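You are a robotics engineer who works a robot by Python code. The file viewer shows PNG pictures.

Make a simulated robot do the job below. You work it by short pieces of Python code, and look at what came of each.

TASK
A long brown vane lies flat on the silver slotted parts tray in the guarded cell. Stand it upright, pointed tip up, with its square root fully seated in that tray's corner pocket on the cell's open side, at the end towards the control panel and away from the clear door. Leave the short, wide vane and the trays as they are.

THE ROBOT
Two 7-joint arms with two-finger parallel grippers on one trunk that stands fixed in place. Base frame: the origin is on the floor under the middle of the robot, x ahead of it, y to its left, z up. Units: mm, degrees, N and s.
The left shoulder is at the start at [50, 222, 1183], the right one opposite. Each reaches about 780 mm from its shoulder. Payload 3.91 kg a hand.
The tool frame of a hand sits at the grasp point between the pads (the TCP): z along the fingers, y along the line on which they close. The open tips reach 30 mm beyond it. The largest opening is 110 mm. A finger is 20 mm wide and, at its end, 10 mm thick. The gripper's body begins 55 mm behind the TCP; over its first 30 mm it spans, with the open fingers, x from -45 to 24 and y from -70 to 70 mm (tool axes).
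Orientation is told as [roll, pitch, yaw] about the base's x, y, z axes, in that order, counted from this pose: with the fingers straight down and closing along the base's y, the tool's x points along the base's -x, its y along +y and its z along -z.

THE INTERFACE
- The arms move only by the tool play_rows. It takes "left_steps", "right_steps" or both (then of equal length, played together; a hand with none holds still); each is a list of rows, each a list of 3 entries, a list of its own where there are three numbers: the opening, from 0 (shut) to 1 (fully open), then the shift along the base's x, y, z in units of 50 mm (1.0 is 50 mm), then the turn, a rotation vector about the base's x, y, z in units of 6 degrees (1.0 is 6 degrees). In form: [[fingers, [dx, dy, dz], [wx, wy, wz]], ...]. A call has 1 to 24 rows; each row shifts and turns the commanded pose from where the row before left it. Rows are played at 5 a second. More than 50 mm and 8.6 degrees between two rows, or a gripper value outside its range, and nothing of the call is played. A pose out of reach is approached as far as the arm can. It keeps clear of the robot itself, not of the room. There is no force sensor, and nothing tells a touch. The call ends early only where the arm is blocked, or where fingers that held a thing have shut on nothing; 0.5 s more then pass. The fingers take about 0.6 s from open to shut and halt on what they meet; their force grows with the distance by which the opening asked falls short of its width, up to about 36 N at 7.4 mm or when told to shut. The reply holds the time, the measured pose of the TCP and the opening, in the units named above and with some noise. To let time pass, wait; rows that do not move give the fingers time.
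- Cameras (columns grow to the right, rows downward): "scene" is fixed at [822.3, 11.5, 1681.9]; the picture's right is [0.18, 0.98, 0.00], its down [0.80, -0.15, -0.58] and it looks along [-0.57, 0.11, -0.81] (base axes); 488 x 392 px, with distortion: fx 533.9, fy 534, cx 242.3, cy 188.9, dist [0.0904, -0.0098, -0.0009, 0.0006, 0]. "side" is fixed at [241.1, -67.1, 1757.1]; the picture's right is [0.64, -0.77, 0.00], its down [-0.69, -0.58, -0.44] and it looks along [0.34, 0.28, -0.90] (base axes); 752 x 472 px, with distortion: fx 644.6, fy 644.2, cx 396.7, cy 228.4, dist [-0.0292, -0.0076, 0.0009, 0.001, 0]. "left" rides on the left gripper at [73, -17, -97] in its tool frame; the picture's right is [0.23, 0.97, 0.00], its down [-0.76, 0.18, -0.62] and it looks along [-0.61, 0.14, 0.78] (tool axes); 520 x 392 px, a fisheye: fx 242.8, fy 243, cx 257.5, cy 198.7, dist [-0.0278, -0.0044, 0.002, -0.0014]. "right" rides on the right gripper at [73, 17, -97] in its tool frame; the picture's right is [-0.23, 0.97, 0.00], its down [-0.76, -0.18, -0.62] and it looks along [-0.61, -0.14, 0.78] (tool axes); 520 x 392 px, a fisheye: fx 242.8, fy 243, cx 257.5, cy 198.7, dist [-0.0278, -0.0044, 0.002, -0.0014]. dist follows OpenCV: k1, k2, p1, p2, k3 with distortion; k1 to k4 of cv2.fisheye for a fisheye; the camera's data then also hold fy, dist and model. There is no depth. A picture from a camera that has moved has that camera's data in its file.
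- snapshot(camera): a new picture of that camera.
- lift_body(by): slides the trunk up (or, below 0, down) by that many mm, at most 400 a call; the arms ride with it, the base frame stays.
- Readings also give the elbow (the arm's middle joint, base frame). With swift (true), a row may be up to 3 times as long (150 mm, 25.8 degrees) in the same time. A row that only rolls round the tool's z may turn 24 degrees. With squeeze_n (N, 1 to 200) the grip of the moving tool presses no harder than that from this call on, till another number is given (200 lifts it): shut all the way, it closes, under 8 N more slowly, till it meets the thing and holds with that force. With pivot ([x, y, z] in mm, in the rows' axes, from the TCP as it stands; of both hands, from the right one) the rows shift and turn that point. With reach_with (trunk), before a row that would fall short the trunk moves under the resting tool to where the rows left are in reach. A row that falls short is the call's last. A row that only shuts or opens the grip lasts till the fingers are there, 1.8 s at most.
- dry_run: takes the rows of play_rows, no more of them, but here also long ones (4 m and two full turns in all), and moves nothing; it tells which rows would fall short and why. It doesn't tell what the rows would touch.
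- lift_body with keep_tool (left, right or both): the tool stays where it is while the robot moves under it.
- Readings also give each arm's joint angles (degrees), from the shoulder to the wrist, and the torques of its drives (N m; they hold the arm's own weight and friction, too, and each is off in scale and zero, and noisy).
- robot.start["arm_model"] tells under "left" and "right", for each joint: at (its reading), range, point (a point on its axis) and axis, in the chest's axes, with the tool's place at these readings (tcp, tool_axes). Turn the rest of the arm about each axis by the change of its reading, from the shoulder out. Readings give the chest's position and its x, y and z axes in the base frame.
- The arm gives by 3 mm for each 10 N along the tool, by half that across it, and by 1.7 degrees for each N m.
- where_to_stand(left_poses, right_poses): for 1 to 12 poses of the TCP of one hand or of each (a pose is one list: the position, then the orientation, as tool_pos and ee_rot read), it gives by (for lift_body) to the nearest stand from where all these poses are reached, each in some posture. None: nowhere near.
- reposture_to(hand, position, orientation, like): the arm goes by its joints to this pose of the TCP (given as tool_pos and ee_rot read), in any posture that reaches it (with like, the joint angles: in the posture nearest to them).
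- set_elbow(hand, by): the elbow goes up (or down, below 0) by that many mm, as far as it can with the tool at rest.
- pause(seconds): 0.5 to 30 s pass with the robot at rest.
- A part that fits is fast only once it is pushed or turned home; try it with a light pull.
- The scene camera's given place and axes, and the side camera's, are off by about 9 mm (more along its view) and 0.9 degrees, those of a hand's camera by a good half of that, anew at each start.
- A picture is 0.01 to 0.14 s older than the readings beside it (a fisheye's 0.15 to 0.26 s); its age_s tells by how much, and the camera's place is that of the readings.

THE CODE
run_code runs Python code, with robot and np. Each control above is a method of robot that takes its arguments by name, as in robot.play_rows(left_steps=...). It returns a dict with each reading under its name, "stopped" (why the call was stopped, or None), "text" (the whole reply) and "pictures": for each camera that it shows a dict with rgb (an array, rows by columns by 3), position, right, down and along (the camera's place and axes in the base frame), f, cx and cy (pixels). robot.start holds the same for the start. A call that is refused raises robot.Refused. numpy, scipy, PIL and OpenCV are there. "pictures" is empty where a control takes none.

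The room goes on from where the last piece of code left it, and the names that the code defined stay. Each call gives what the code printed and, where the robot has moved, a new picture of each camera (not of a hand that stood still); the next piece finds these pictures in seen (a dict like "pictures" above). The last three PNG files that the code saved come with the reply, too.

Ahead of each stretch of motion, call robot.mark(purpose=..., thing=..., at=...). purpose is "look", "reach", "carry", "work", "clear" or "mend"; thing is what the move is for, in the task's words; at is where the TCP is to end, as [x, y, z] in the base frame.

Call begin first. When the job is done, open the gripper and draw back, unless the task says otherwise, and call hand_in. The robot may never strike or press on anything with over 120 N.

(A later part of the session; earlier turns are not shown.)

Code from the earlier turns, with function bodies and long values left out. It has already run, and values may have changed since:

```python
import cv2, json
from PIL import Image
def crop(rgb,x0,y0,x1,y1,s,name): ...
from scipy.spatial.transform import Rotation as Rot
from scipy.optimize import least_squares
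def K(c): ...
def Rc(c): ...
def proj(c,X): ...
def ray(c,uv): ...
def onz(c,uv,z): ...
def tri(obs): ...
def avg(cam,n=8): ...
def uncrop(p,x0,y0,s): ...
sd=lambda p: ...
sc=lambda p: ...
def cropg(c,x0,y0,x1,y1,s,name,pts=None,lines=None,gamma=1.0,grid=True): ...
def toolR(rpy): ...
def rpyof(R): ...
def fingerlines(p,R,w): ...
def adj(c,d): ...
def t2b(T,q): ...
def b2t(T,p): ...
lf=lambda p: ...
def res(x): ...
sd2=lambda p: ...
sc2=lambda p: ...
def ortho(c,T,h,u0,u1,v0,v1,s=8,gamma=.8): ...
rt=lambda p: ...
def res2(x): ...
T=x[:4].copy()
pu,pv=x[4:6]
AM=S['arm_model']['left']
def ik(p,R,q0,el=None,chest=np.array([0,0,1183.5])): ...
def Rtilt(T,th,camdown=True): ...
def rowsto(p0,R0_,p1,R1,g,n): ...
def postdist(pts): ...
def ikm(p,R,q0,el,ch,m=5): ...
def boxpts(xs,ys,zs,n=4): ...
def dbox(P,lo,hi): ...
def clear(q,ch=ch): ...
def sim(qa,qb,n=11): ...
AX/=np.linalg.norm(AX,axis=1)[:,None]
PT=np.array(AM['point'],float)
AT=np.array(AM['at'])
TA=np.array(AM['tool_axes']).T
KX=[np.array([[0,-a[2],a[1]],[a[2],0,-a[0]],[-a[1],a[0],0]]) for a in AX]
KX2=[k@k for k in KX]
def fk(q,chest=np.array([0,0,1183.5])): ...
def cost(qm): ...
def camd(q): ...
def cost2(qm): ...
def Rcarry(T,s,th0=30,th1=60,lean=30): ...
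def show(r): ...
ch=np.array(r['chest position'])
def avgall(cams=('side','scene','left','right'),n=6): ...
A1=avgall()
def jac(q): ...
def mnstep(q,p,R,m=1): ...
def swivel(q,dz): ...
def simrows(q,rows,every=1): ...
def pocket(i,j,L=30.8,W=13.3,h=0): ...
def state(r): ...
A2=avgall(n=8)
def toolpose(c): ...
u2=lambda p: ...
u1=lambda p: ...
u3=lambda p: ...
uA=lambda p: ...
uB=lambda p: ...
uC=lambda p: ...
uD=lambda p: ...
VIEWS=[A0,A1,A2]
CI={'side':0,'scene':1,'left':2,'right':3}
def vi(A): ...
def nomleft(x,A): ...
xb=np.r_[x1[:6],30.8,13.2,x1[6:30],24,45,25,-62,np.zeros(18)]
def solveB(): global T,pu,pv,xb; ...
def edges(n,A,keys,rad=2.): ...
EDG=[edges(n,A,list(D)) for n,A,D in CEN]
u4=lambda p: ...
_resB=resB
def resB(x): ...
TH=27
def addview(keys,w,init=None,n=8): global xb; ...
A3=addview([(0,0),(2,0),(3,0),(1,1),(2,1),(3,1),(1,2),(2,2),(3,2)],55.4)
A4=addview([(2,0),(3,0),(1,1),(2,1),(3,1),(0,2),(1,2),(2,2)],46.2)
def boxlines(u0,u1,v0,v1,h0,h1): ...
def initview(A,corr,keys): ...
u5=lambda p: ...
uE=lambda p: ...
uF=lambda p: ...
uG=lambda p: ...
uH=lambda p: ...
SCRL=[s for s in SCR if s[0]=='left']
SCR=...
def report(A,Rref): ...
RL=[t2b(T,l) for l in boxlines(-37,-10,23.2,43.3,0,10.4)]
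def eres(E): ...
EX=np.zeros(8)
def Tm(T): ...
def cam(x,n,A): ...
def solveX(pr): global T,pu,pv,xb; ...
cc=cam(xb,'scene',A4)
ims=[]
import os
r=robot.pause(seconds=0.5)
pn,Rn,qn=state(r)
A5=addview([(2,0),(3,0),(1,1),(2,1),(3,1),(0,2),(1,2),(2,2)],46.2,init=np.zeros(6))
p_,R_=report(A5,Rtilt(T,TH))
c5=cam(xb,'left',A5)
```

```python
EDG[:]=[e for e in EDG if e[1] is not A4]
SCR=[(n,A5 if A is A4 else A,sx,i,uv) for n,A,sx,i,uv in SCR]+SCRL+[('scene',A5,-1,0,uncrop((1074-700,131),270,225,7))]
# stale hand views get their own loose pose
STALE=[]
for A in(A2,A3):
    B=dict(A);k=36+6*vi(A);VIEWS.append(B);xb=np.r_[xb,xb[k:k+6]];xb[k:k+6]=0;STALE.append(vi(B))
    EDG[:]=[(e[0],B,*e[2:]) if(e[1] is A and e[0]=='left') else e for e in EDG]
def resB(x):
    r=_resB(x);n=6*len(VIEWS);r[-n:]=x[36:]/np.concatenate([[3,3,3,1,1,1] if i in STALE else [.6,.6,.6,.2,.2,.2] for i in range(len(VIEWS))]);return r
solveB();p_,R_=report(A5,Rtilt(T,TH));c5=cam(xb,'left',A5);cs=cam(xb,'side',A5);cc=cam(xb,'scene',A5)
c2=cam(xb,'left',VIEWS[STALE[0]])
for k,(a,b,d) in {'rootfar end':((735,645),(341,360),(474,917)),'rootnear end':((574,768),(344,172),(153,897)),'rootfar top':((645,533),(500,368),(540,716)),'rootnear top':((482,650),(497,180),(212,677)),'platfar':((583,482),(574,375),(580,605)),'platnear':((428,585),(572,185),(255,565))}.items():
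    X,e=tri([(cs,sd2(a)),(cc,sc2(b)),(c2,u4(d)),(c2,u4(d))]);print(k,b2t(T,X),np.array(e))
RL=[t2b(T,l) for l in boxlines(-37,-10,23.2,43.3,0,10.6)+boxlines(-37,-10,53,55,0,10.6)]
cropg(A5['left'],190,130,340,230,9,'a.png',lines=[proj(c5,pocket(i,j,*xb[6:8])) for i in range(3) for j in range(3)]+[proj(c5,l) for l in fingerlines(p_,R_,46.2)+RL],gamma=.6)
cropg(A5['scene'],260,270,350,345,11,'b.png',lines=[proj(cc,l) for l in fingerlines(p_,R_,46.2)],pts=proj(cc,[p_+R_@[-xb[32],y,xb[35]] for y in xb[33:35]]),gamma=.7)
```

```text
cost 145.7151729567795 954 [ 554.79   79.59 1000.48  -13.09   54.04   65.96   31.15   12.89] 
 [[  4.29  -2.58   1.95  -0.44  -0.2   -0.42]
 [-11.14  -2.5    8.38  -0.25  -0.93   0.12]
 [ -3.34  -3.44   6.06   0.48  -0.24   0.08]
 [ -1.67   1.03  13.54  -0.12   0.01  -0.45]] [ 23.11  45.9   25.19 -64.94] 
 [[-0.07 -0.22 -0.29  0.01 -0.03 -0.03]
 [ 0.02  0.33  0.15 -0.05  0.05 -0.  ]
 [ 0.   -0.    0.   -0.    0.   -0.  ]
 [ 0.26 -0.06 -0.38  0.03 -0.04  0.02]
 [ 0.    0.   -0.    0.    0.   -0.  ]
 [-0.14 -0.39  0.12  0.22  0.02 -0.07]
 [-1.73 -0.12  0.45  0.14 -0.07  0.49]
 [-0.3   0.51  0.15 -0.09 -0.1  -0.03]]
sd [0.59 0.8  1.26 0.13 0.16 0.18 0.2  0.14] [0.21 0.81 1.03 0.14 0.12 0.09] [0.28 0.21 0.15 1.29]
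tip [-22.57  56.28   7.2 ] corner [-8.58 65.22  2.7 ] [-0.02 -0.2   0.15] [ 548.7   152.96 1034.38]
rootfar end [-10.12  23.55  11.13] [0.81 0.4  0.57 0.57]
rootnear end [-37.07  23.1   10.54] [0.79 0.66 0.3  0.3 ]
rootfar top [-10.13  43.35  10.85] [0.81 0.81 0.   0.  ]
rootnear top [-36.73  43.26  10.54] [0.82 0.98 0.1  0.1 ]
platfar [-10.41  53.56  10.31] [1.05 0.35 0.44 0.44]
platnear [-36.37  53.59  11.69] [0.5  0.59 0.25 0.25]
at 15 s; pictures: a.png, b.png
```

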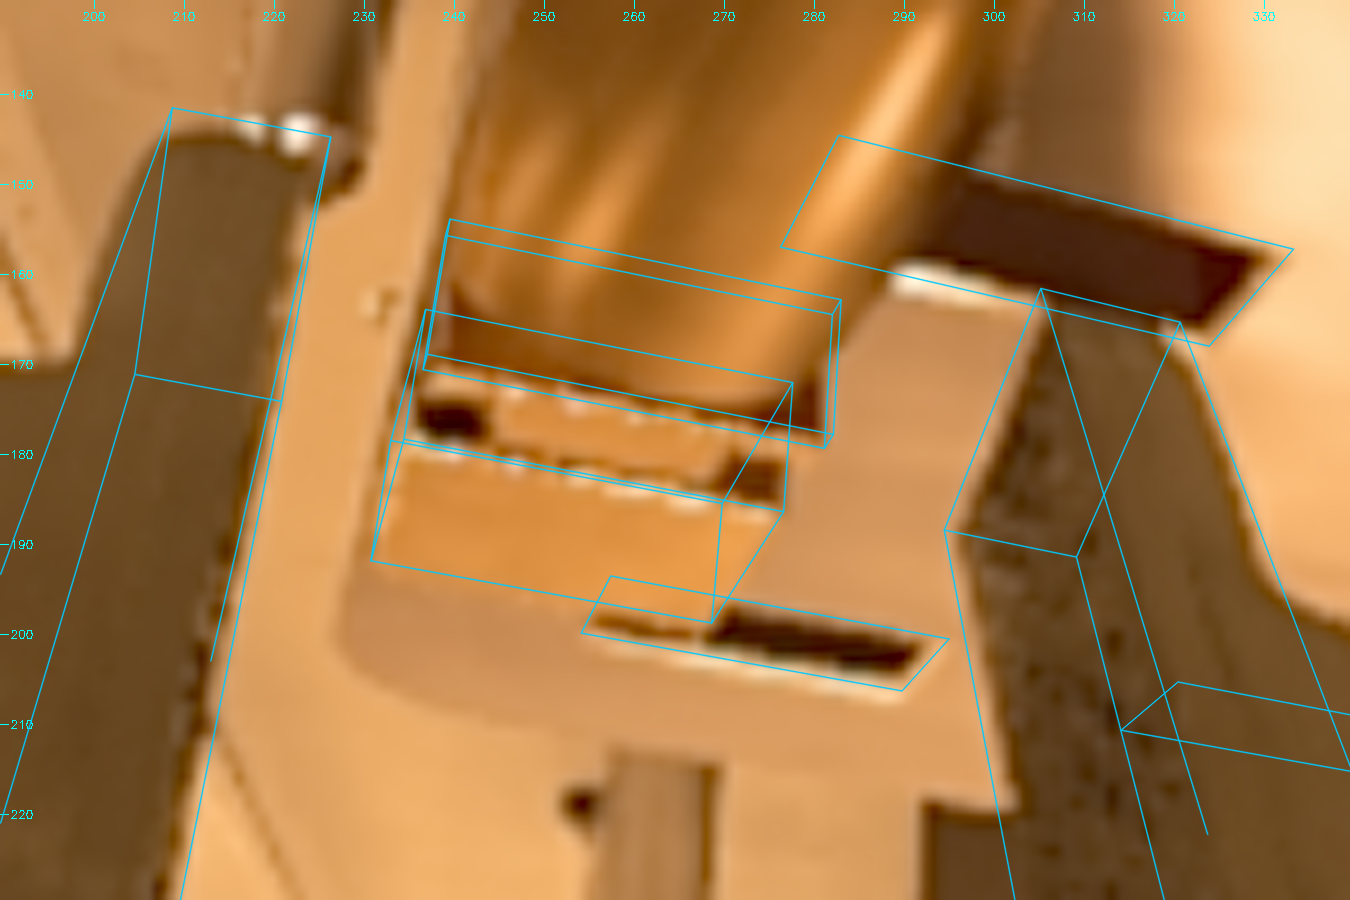

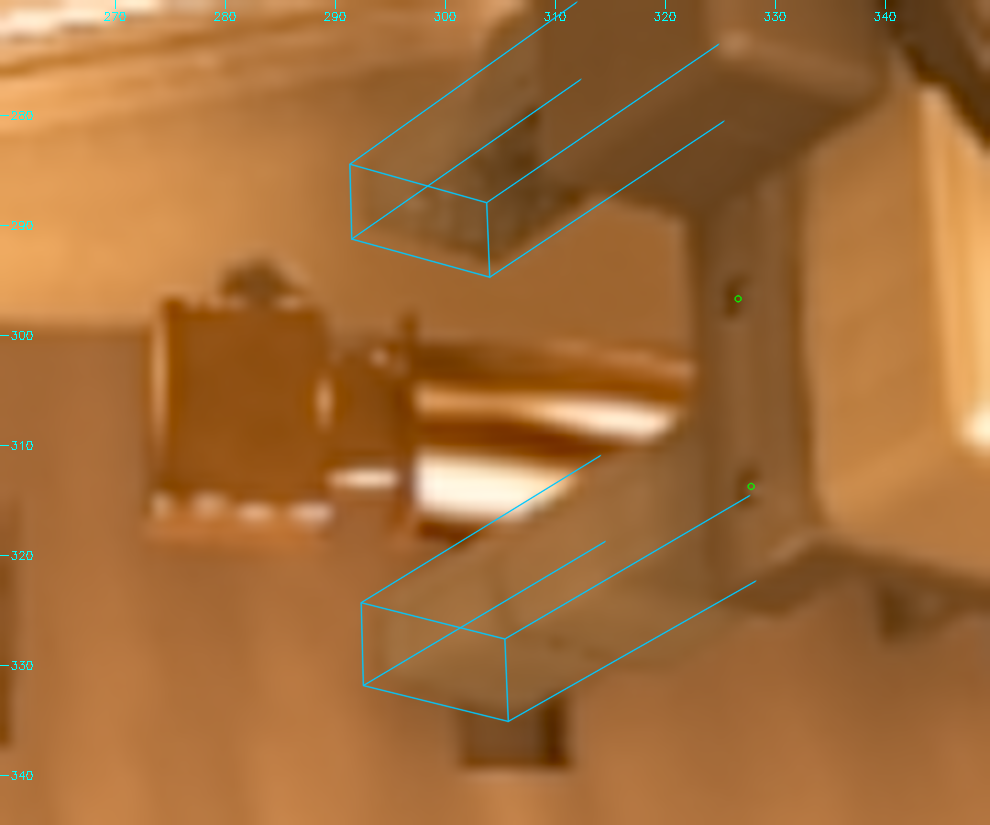

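```python
d=Tm(T)@[-0.9,-1.2,-2.3]
robot.mark(purpose='reach',thing='long brown vane',at=[float(v) for v in A5['p']+d])
r=robot.play_rows(left_steps=[[.36,list(d/50),[0,0,0]],[0,[0,0,0],[0,0,0]]],squeeze_n=32);show(r);pn,Rn,qn=state(r);print(clear(qn,ch))
A6=addview([(2,0),(3,0),(1,1),(2,1),(3,1),(0,2),(1,2),(2,2)],r['left_width'],init=np.zeros(6))
p_,R_=report(A6,Rtilt(T,TH));c6=cam(xb,'left',A6)
cropg(A6['left'],190,40,350,230,6,'a.png',lines=[proj(c6,pocket(i,j,*xb[6:8])) for i in range(3) for j in range(3)]+[proj(c6,l) for l in RL],gamma=.6)
cropg(A6['scene'],260,270,350,345,11,'b.png',gamma=.7)
cropg(A6['side'],385,195,480,280,10,'c.png',lines=[proj(cs,l) for l in RL],gamma=.7)
```

```text
None {'clock': 16.1, 'left_tool_pos': [548.0, 152.1, 1032.4], 'left_ee_rot': [-0.5, -26.7, -102.7], 'left_width': 25.4, 'left_joint angles': [58.1, 16.5, -25.8, 63.4, 61.9, -109.9, -76.4], 'left_joint torques': [14.4, 0.73, 3.0, 5.06, 0.3, -0.02, -0.06], 'left_elbow': [306.7, 293.7, 1104.2], "left joints allow a turn about the tool's z of": [100.0, -250.0], 'chest position': [-0.0, 0.2, 1239.3]}
{'tcp': array([ 548.,  153., 1032.]), 'el': array([ 304.,  298., 1102.]), 'post': 80, 'arm': 53, 'tab': 0, 'rh': 249, 'body': 344}
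cost 170.85493906556079 1056 [ 554.72   79.54 1000.73  -13.11   54.02   65.93   31.29   12.85] 
 [[  4.06  -2.38   2.1   -0.45  -0.22  -0.43]
 [-11.33  -2.47   8.58  -0.26  -0.94   0.12]
 [ -3.34  -3.44   6.06   0.56  -0.23   0.09]
 [ -1.56   1.09  13.36  -0.12   0.03  -0.46]] [ 23.09  45.88  25.18 -65.02] 
 [[-0.07 -0.29 -0.28 -0.04 -0.01 -0.05]
 [ 0.01  0.37  0.15 -0.11  0.07 -0.01]
 [ 0.    0.    0.   -0.   -0.   -0.  ]
 [ 0.22 -0.03 -0.3   0.03 -0.03  0.01]
 [-0.   -0.    0.   -0.    0.    0.  ]
 [-0.2  -0.22  0.17  0.16  0.03 -0.09]
 [-1.79  0.05  0.46  0.07 -0.08  0.46]
 [-0.41  0.74  0.18 -0.17 -0.11 -0.05]
 [ 0.11 -0.16 -0.11  0.21 -0.06  0.04]]
sd [0.49 0.73 1.18 0.13 0.15 0.17 0.18 0.12] [0.2  0.78 1.01 0.13 0.12 0.08] [0.28 0.2  0.14 1.26]
tip [-23.66  55.34   4.89] corner [-9.69 64.28  0.3 ] [0.08 0.26 0.11] [ 547.12  152.05 1032.08]
at 16 s; pictures: scene, left, side, a.png, b.png, c.png
```

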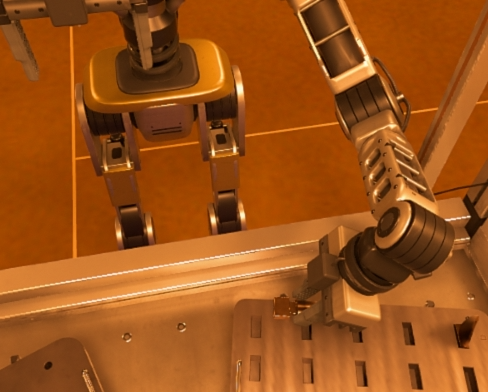

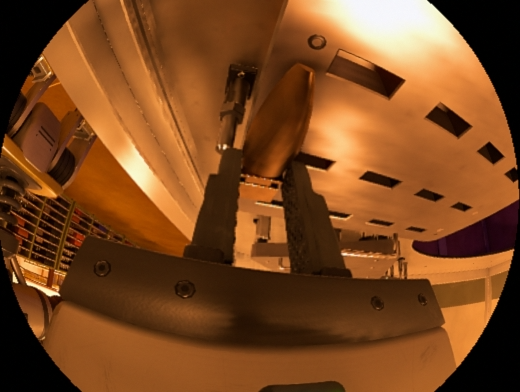

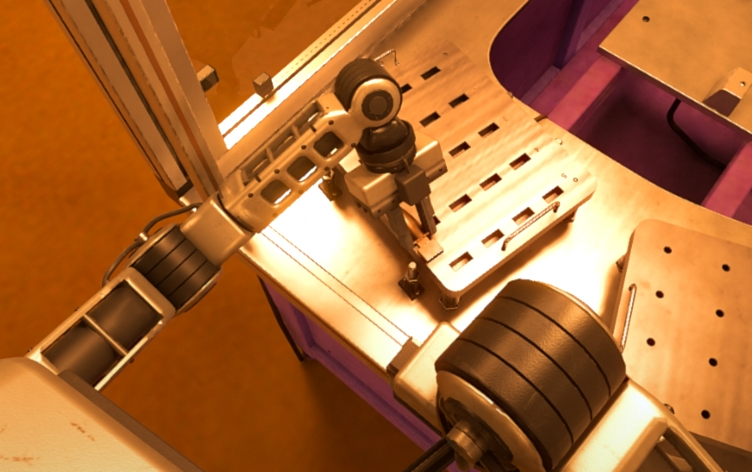

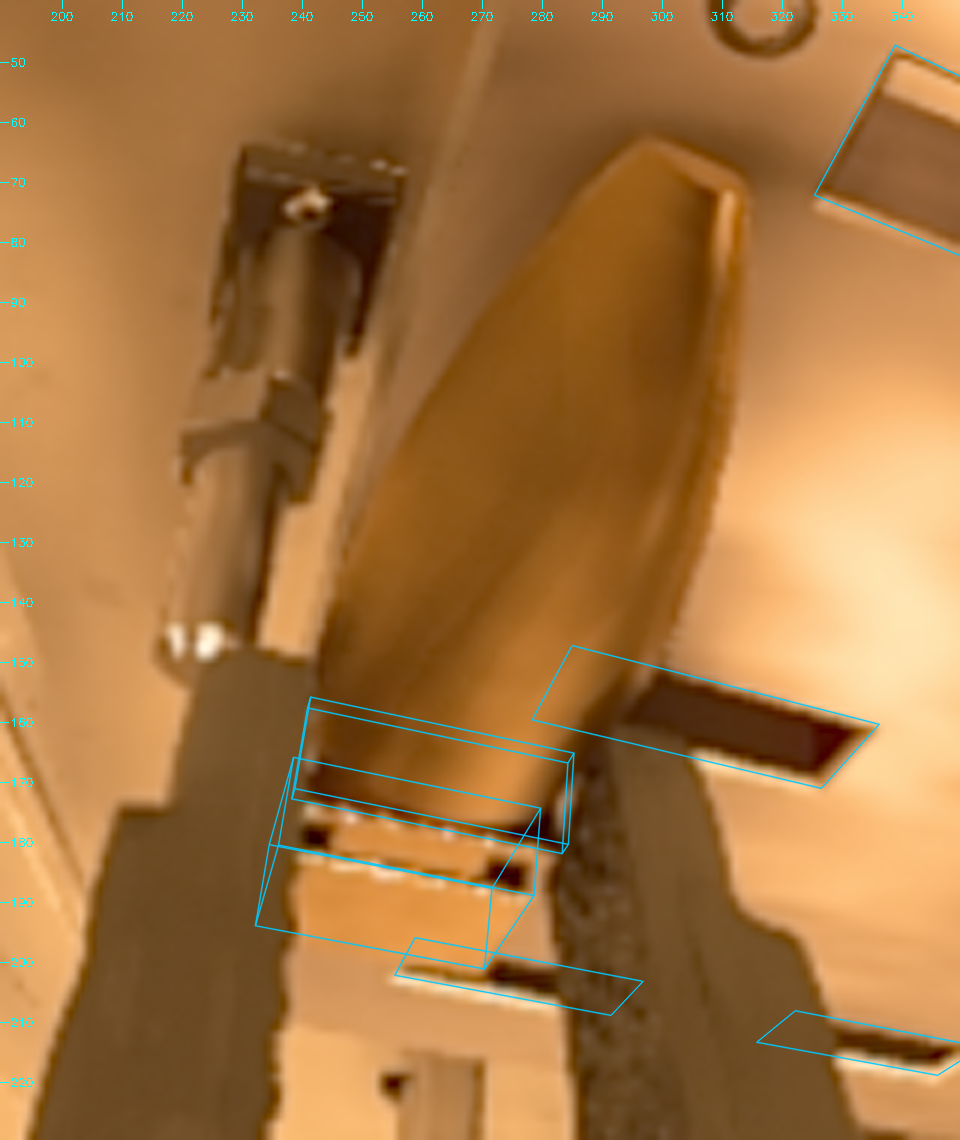

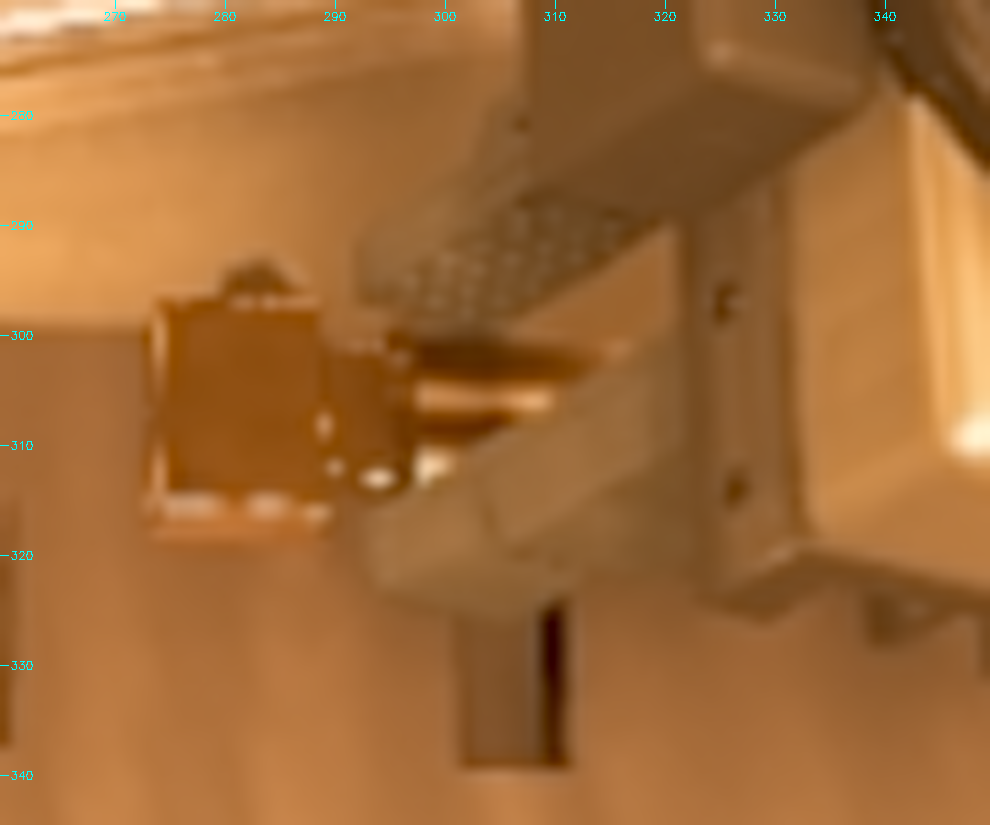

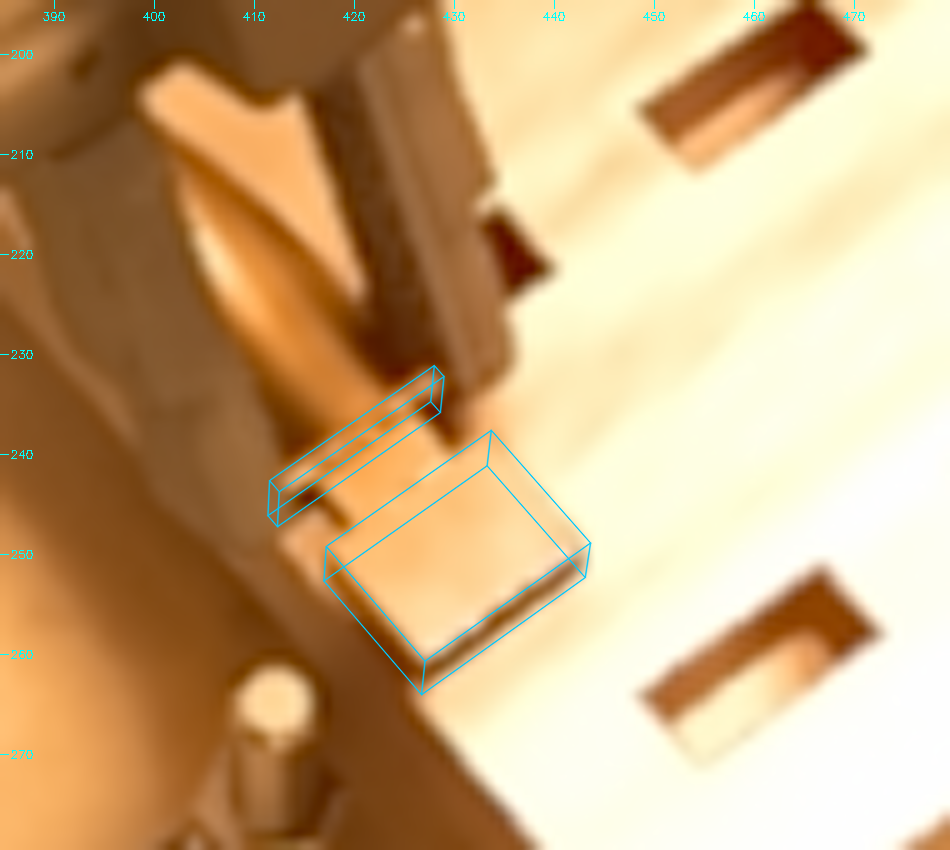

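```python
from scipy.interpolate import CubicSpline
PG,RG=p_.copy(),R_.copy()
# vane frame (origin root end centre, axes u, v(long), h) in the tool frame
VO=(t2b(T,[-23.6,23.3,5.3])-PG)@RG;VR=RG.T@Tm(T)
VP=VO+np.array([[a,b,c] for a in(-14,14) for b in(0,60) for c in(-6,6)]+[[0,106,0]])@VR.T
GPc=np.vstack([boxpts((-25,25),(-58,58),(-110,-55),3),boxpts((-45,-24),(-18,18),(-95,-55),2),boxpts((60,102),(-38,-2),(-128,-86),2),boxpts((-10,10),(-24,24),(-55,30),2),boxpts((-33,33),(-33,33),(-222,-110),2)])
def fkj(q):
    R=np.eye(3);t=np.zeros(3);pts=[];ax=[];d=np.radians(q-AT)
    for i in range(7):
        pts.append(R@PT[i]+t+ch);ax.append(R@AX[i]);Ri=np.eye(3)+np.sin(d[i])*KX[i]+(1-np.cos(d[i]))*KX2[i];t=t+R@(PT[i]-Ri@PT[i]);R=R@Ri
    p=R@AM['tcp']+t+ch;pts=np.array(pts);ax=np.array(ax)
    return p,R@TA,pts,np.r_[np.cross(ax,p-pts).T,ax.T*300]*np.pi/180
def step(q,p,R,on=99):
    for it in range(3):
        a,b,pts,J=fkj(q);D=R@b.T;e=np.r_[p-a,np.array([D[2,1]-D[1,2],D[0,2]-D[2,0],D[1,0]-D[0,1]])*150];Ji=J.T@np.linalg.inv(J@J.T);dq=Ji@e
        if it==0:
            n=(np.eye(7)-Ji@J)[5];dq+=n/max(n[5],.05)*np.clip((-q[5]-on)*.09,0,.9)
        q=q+dq
    return q,pts
def pose(k):
    R=Rot.from_rotvec(Tm(T)[:,1]*np.radians(-k[4])).as_matrix()@Rtilt(T,k[3])@Rot.from_rotvec([0,0,-np.radians(k[5])]).as_matrix()
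    return t2b(T,k[:3])-30*R[:,2],R
k0=np.array([-23.6,55.3,4.9,27,0,0]);k1=np.array([0,0,32+14,63,0,180.]);N=34
def path(z):
    ks=np.vstack([k0,z.reshape(-1,6),k1]);sp=CubicSpline(np.linspace(0,1,len(ks)),ks,bc_type='natural');return [pose(k) for k in sp(np.linspace(0,1,N+1))]
def cst(z,verbose=False,on=99):
    q=qn.copy();PP=path(z);r=[]
    for i,(p,R) in enumerate(PP[1:]):
        q,pts=step(q,p,R,on);G=GPc@R.T+p;V=VP@R.T+p
        c=p+R@[82,-19,-108];a=pts[4]-pts[5];a/=np.linalg.norm(a);d=c-pts[5];cd=np.linalg.norm(d-max(0,d@a)*a)
        arm=postdist(pts);po=dbox(G,(388,336,0),(425,370,3000));hv=V[:,2].min()-T[2];hg=G[:,2].min()-T[2];sv=dbox(b2t(T,G),(-20,250,0),(20,278,68));rh=dbox(G,(230,-140,1265),(385,5,1550))
        hd=dbox(b2t(T,np.vstack([G,V])),(30,-30,0),(130,-15,30))
        w=np.degrees(Rot.from_matrix(R@PP[i][1].T).as_rotvec());need=min(22,4.5*(i+1),12+3*(N-1-i))
        r+=[max(0,min(62,52+2*i)-arm)*4,max(0,40-po)*3,max(0,need-hv)*6,max(0,need-hg)*6,max(0,25-sv)*4,max(0,62-cd)*4,max(0,-q[5]-112)*10,max(0,60-rh)*3,max(0,20-hd)*4,max(0,np.linalg.norm(w)-8.2)*30]+list((p-PP[i][0])*.8)+list(w*2)
        if verbose: print(i,q.round(),'arm %.0f post %.0f hv %.0f hg %.0f short %.0f cam %.0f rh %.0f hd %.0f w %.1f'%(arm,po,hv,hg,sv,cd,rh,hd,np.linalg.norm(w)),p.round(),pts[3].round())
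    return np.array(r)
z0=np.array([[-25,20,45,25,25,30],[-15,-5,65,30,32,85],[-5,-10,65,42,20,145]],float).ravel()
import time;t0=time.time();o=least_squares(cst,z0,max_nfev=25,diff_step=None);print(o.cost,o.x.reshape(-1,6),time.time()-t0);zc=o.x;cst(zc,True)
```

```text
2489.7983620083824 [[-21.45  -3.31  42.28  32.16  10.48  52.03]
 [-24.21  -6.32  49.17  41.41  19.15 103.68]
 [-22.45  -6.16  64.69  46.73  20.4  153.52]] 7.804945230484009
0 [  58.   17.  -26.   66.   63. -109.  -69.] arm 54 post 111 hv 4 hg 5 short 57 cam 93 rh 237 hd 48 w 5.7 [ 545.  144. 1038.] [ 302.  299. 1100.]
1 [  57.   17.  -27.   68.   65. -108.  -61.] arm 55 post 102 hv 9 hg 10 short 71 cam 87 rh 223 hd 41 w 5.7 [ 543.  136. 1043.] [ 301.  300. 1099.]
2 [  57.   17.  -27.   70.   65. -107.  -54.] arm 57 post 96 hv 14 hg 14 short 86 cam 81 rh 211 hd 35 w 5.7 [ 541.  128. 1048.] [ 300.  301. 1097.]
3 [  57.   17.  -28.   72.   66. -106.  -46.] arm 58 post 94 hv 18 hg 18 short 101 cam 75 rh 200 hd 30 w 5.7 [ 539.  121. 1053.] [ 299.  301. 1096.]
4 [  56.   17.  -28.   74.   67. -105.  -39.] arm 60 post 96 hv 22 hg 22 short 117 cam 70 rh 191 hd 26 w 5.7 [ 537.  114. 1057.] [ 299.  301. 1094.]
5 [  56.   17.  -28.   76.   67. -105.  -32.] arm 62 post 100 hv 25 hg 25 short 132 cam 66 rh 183 hd 24 w 5.6 [ 536.  108. 1061.] [ 298.  301. 1093.]
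6 [  55.   17.  -27.   77.   67. -104.  -26.] arm 63 post 107 hv 28 hg 28 short 141 cam 63 rh 178 hd 22 w 5.6 [ 534.  103. 1064.] [ 296.  301. 1090.]
7 [  55.   17.  -27.   78.   68. -103.  -20.] arm 64 post 108 hv 31 hg 30 short 141 cam 62 rh 174 hd 21 w 5.6 [ 533.   99. 1067.] [ 295.  301. 1088.]
8 [  54.   17.  -26.   80.   68. -102.  -14.] arm 64 post 110 hv 32 hg 31 short 141 cam 62 rh 172 hd 20 w 5.6 [ 532.   97. 1069.] [ 293.  301. 1085.]
9 [  53.   17.  -26.   81.   68. -101.   -8.] arm 64 post 113 hv 34 hg 31 short 140 cam 64 rh 173 hd 20 w 5.6 [ 531.   95. 1070.] [ 290.  301. 1081.]
10 [  52.   17.  -25.   81.   68. -101.   -3.] arm 63 post 115 hv 34 hg 31 short 139 cam 67 rh 175 hd 20 w 5.6 [ 530.   94. 1070.] [ 288.  302. 1078.]
11 [  51.   17.  -23.   82.   69. -100.    2.] arm 63 post 108 hv 35 hg 31 short 138 cam 70 rh 178 hd 20 w 5.6 [ 529.   94. 1071.] [ 285.  302. 1074.]
12 [  50.   17.  -22.   83.   69. -100.    7.] arm 63 post 101 hv 34 hg 30 short 138 cam 73 rh 179 hd 20 w 5.6 [ 529.   95. 1070.] [ 282.  302. 1070.]
13 [ 49.  17. -21.  83.  69. -99.  12.] arm 63 post 94 hv 33 hg 30 short 137 cam 77 rh 179 hd 21 w 5.6 [ 528.   96. 1070.] [ 279.  302. 1066.]
14 [ 48.  17. -20.  83.  69. -99.  17.] arm 62 post 88 hv 32 hg 30 short 135 cam 81 rh 180 hd 22 w 5.7 [ 528.   97. 1070.] [ 277.  301. 1062.]
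15 [ 47.  17. -18.  84.  69. -99.  22.] arm 62 post 83 hv 31 hg 30 short 130 cam 85 rh 180 hd 24 w 5.7 [ 527.   99. 1070.] [ 274.  301. 1059.]
16 [ 47.  16. -17.  84.  69. -99.  27.] arm 62 post 78 hv 30 hg 31 short 126 cam 89 rh 181 hd 27 w 5.8 [ 527.  100. 1071.] [ 272.  300. 1056.]
17 [ 46.  16. -16.  85.  69. -99.  33.] arm 62 post 74 hv 30 hg 33 short 125 cam 94 rh 175 hd 29 w 5.9 [ 527.  101. 1072.] [ 271.  299. 1054.]
18 [ 46.  16. -15.  85.  69. -99.  38.] arm 63 post 71 hv 30 hg 35 short 125 cam 98 rh 165 hd 30 w 5.9 [ 526.  101. 1074.] [ 270.  297. 1052.]
19 [ 45.  15. -14.  85.  69. -99.  44.] arm 63 post 70 hv 31 hg 37 short 126 cam 102 rh 156 hd 31 w 5.9 [ 526.  102. 1076.] [ 269.  295. 1050.]
20 [  45.   15.  -13.   86.   69. -100.   50.] arm 64 post 70 hv 31 hg 39 short 129 cam 106 rh 148 hd 31 w 5.9 [ 526.  102. 1078.] [ 269.  293. 1049.]
21 [  45.   14.  -13.   86.   69. -100.   56.] arm 65 post 70 hv 32 hg 41 short 132 cam 109 rh 142 hd 31 w 5.9 [ 526.  102. 1081.] [ 269.  291. 1049.]
22 [  45.   14.  -12.   85.   69. -101.   61.] arm 65 post 71 hv 32 hg 42 short 136 cam 111 rh 138 hd 31 w 5.8 [ 526.  102. 1082.] [ 270.  289. 1049.]
23 [  46.   13.  -11.   84.   69. -101.   66.] arm 66 post 73 hv 32 hg 44 short 139 cam 113 rh 137 hd 30 w 5.7 [ 527.  101. 1084.] [ 272.  287. 1050.]
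24 [  46.   13.  -11.   83.   69. -102.   71.] arm 66 post 76 hv 32 hg 45 short 140 cam 115 rh 139 hd 30 w 5.7 [ 528.  101. 1085.] [ 274.  285. 1052.]
25 [  47.   13.  -11.   81.   70. -102.   76.] arm 65 post 80 hv 31 hg 46 short 139 cam 116 rh 144 hd 28 w 5.6 [ 531.  102. 1085.] [ 276.  284. 1055.]
26 [  48.   12.  -10.   78.   71. -103.   79.] arm 65 post 84 hv 30 hg 46 short 137 cam 117 rh 153 hd 26 w 5.5 [ 533.  102. 1084.] [ 280.  282. 1058.]
27 [  49.   12.  -10.   75.   72. -103.   83.] arm 64 post 90 hv 28 hg 45 short 130 cam 117 rh 160 hd 24 w 5.5 [ 536.  102. 1082.] [ 283.  280. 1063.]
28 [  50.   12.  -10.   71.   74. -104.   86.] arm 63 post 98 hv 26 hg 44 short 121 cam 117 rh 169 hd 22 w 5.5 [ 540.  103. 1080.] [ 287.  279. 1068.]
29 [  52.   12.  -11.   67.   75. -104.   88.] arm 62 post 107 hv 23 hg 43 short 111 cam 117 rh 180 hd 21 w 5.6 [ 544.  103. 1077.] [ 292.  278. 1074.]
30 [  53.   11.  -11.   62.   77. -105.   91.] arm 62 post 117 hv 21 hg 42 short 100 cam 118 rh 192 hd 20 w 5.6 [ 548.  104. 1073.] [ 297.  277. 1080.]
31 [  55.   11.  -12.   56.   78. -105.   92.] arm 62 post 128 hv 18 hg 40 short 89 cam 118 rh 206 hd 19 w 5.7 [ 552.  104. 1069.] [ 302.  275. 1088.]
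32 [  57.   11.  -12.   50.   80. -105.   94.] arm 62 post 140 hv 16 hg 39 short 77 cam 118 rh 222 hd 19 w 5.7 [ 557.  105. 1065.] [ 307.  274. 1097.]
33 [  60.   11.  -13.   43.   82. -106.   95.] arm 62 post 152 hv 14 hg 37 short 65 cam 118 rh 238 hd 19 w 5.7 [ 561.  106. 1060.] [ 313.  271. 1108.]
at 16 s; pictures: none, as the robot has not moved
```

```python
PP=path(zc)
rowsC=[rowsto(*PP[i],*PP[i+1],0,1)[0] for i in range(N)]
d=robot.dry_run(left_steps=rowsC[:24])['text'];print(d)
robot.mark(purpose='carry',thing='long brown vane',at=[float(v) for v in PP[-1][0]])
if 'every row' in d:
    r=robot.play_rows(left_steps=rowsC[:9]);show(r);pn,Rn,qn=state(r);print(clear(qn,ch))
```

```text
every row is in reach
None {'clock': 18.4, 'left_tool_pos': [532.1, 97.6, 1068.5], 'left_ee_rot': [-22.0, -27.2, -45.8], 'left_width': 25.4, 'left_joint angles': [54.7, 17.8, -27.6, 78.8, 69.2, -101.5, -13.6], 'left_joint torques': [13.94, 0.08, 3.58, 4.97, 0.41, 0.36, -0.1], 'left_elbow': [293.6, 304.6, 1089.1], "left joints allow a turn about the tool's z of": [160.0, -190.0], 'chest position': [-0.0, 0.3, 1239.0]}
{'tcp': array([ 533.,   97., 1068.]), 'el': array([ 294.,  304., 1088.]), 'post': 98, 'arm': 61, 'tab': 15, 'rh': 172, 'body': 308}
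at 18 s; pictures: scene, left, side
```

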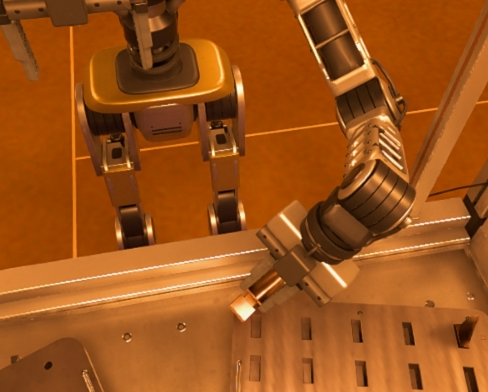

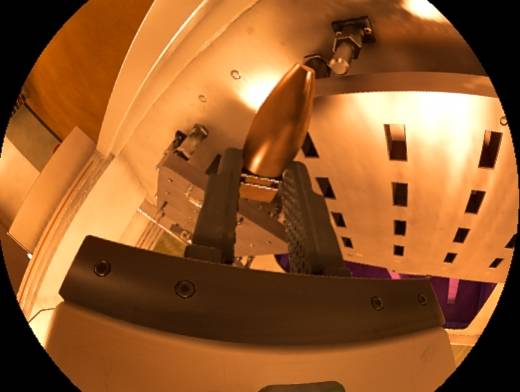

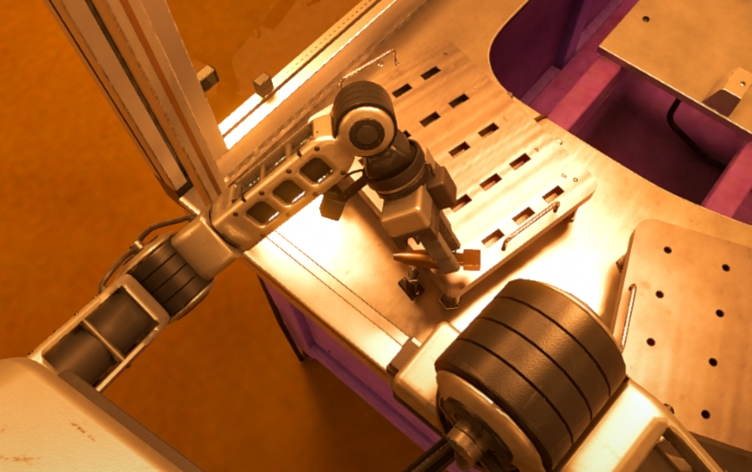

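```python
def predict(q,i0,on=97):
    out=[]
    for p,R in PP[i0+1:]:
        q,pts=step(q,p,R,on);out.append(round(postdist(pts)))
    return out
print(predict(qn,9),predict(qn,9,92))
r=robot.play_rows(left_steps=rowsC[9:23]);show(r);pn,Rn,qn=state(r);print(clear(qn,ch));pr_=predict(qn,23,95);print(pr_)
if min(pr_)>=48 and r['stopped'] is None and r['left_width']>24:
    r=robot.play_rows(left_steps=rowsC[23:]);show(r);pn,Rn,qn=state(r);print(clear(qn,ch))
    r=robot.pause(seconds=.5)
```

```text
[61, 60, 59, 59, 58, 58, 57, 57, 57, 57, 58, 58, 59, 59, 60, 59, 59, 58, 58, 57, 56, 56, 56, 57, 57] [59, 57, 55, 54, 52, 51, 50, 49, 48, 48, 48, 48, 48, 48, 47, 47, 46, 45, 44, 43, 43, 43, 44, 45, 47]
None {'clock': 21.6, 'left_tool_pos': [526.6, 102.5, 1081.6], 'left_ee_rot': [-47.0, 15.7, 21.6], 'left_width': 25.4, 'left_joint angles': [45.4, 13.9, -11.7, 84.7, 69.0, -100.7, 61.0], 'left_joint torques': [13.95, -0.02, 2.9, 5.2, 0.78, 0.39, -0.02], 'left_elbow': [270.2, 289.9, 1048.7], "left joints allow a turn about the tool's z of": [230.0, -120.0], 'chest position': [0.1, 0.2, 1239.0]}
{'tcp': array([ 526.,  102., 1082.]), 'el': array([ 270.,  289., 1049.]), 'post': 54, 'arm': 65, 'tab': 10, 'rh': 142, 'body': 294}
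[65, 64, 62, 61, 59, 58, 56, 56, 55, 55, 56]
None {'clock': 24.1, 'left_tool_pos': [560.8, 104.7, 1059.9], 'left_ee_rot': [0.3, 63.1, 77.5], 'left_width': 25.4, 'left_joint angles': [59.5, 10.2, -12.8, 43.3, 81.5, -105.6, 95.4], 'left_joint torques': [15.55, 0.54, 1.68, 6.16, 0.98, 0.12, -0.03], 'left_elbow': [312.6, 271.9, 1105.7], "left joints allow a turn about the tool's z of": [260.0, -80.0], 'chest position': [0.1, 0.2, 1239.6]}
{'tcp': array([ 561.,  105., 1059.]), 'el': array([ 313.,  270., 1107.]), 'post': 108, 'arm': 63, 'tab': 36, 'rh': 239, 'body': 356}
at 25 s; pictures: scene, left, side
```

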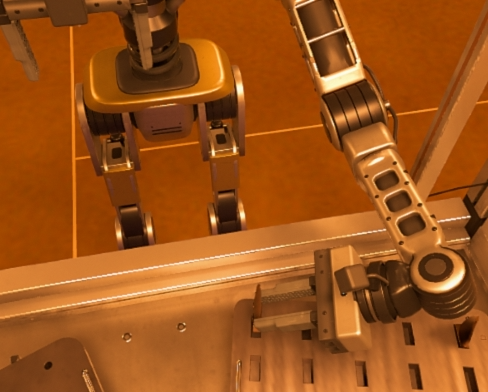

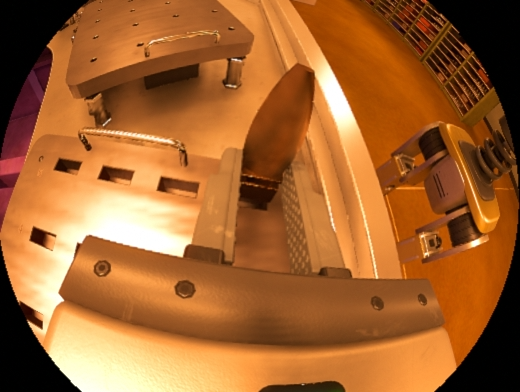

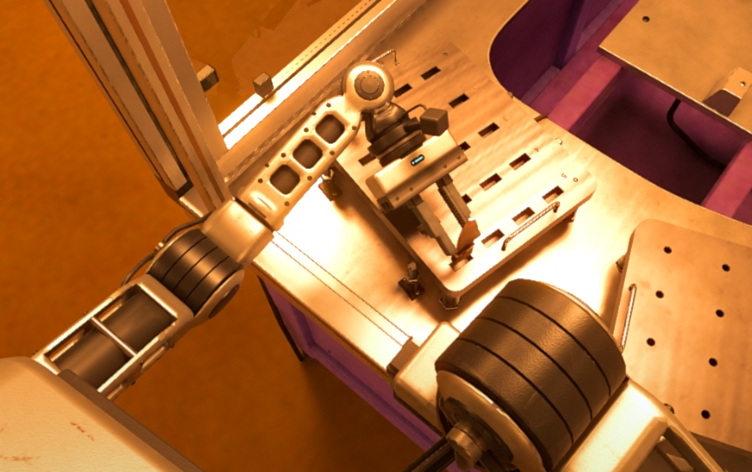

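```python
pn,Rn,qn=state(r);tau0=np.array(r['left_joint torques'])
A7=addview([(1,0),(2,0),(3,0),(3,1)],25.4,init=np.zeros(6))
def vanepose(A,vo=None,vr=None):
    p,R=toolpose(nomleft(xb,A));return p+R@(VO if vo is None else vo),R@(VR if vr is None else vr)
VL=boxlines(-13.5,13.5,0,20,-5.3,5.3)+boxlines(-13.3,13.3,29.7,31.7,-5.3,5.3)+[np.array([[0,32,0],[0,105.3,0]])]
RUP=np.array([[-1,0,0],[0,0,1],[0,1,0.]])
def look(A,win=(200,130,320,230)):
    o_,Rv=vanepose(A);print('root end',b2t(T,o_),'rot',np.degrees(Rot.from_matrix(Tm(T).T@Rv@RUP.T).as_rotvec()))
    L=[l@Rv.T+o_ for l in VL]+[pocket(0,0,*xb[6:8]),pocket(1,0,*xb[6:8])]
    for n,w,s,f in(('left',win,6,'a.png'),('scene',(232,275,282,350),14,'b.png'),('side',(438,212,488,280),14,'c.png')):
        c=cam(xb,n,A);cropg(A[n],*w,s,f,lines=[proj(c,l) for l in L],gamma=.7);i1=np.array(Image.open(f));cropg(A[n],*w,s,f,gamma=.7);Image.fromarray(np.hstack([i1,np.array(Image.open(f))])).save(f)
report(A7,Rtilt(T,63,False));print(eres(EDG[-1]).std());look(A7,(200,50,320,230))
```

```text
cost 179.84188356090075 1108 [555.07  78.99 999.29 -13.05  54.08  66.01  31.34  12.88] 
 [[  5.05  -1.79   2.23  -0.44  -0.19  -0.38]
 [-11.53  -1.42   8.33  -0.27  -0.91   0.16]
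 [ -3.35  -4.29   6.91   0.52  -0.24   0.08]
 [ -2.39   0.61  14.53  -0.1   -0.    -0.42]] [ 23.13  45.97  25.23 -63.75] 
 [[-0.25 -0.38 -0.44  0.01 -0.   -0.03]
 [ 0.15  0.21 -0.06 -0.07  0.02  0.01]
 [ 0.   -0.   -0.   -0.    0.   -0.  ]
 [ 0.39 -0.05 -0.32  0.02 -0.06  0.03]
 [ 0.   -0.   -0.   -0.    0.    0.  ]
 [ 0.1  -0.37  0.11  0.19 -0.01 -0.05]
 [-1.93  0.1   0.64  0.1  -0.11  0.5 ]
 [-0.28  0.62  0.26 -0.14 -0.15 -0.02]
 [ 0.4  -0.31 -0.14  0.24 -0.1   0.07]
 [ 0.87 -0.39 -0.18 -0.18 -0.05 -0.08]]
sd [0.47 0.69 0.96 0.11 0.15 0.17 0.17 0.12] [0.18 0.65 0.89 0.13 0.1  0.08] [0.27 0.2  0.14 1.06]
tip [-0.31  0.35 47.24] corner [-14.31  -4.21  56.14] [-0.04 -0.05  0.13] [ 561.75  105.99 1059.47]
0.2281285919266597
root end [-0.27  0.78 15.2 ] rot [ 0.04 -0.17 -0.13]
at 25 s; pictures: a.png, b.png, c.png
```

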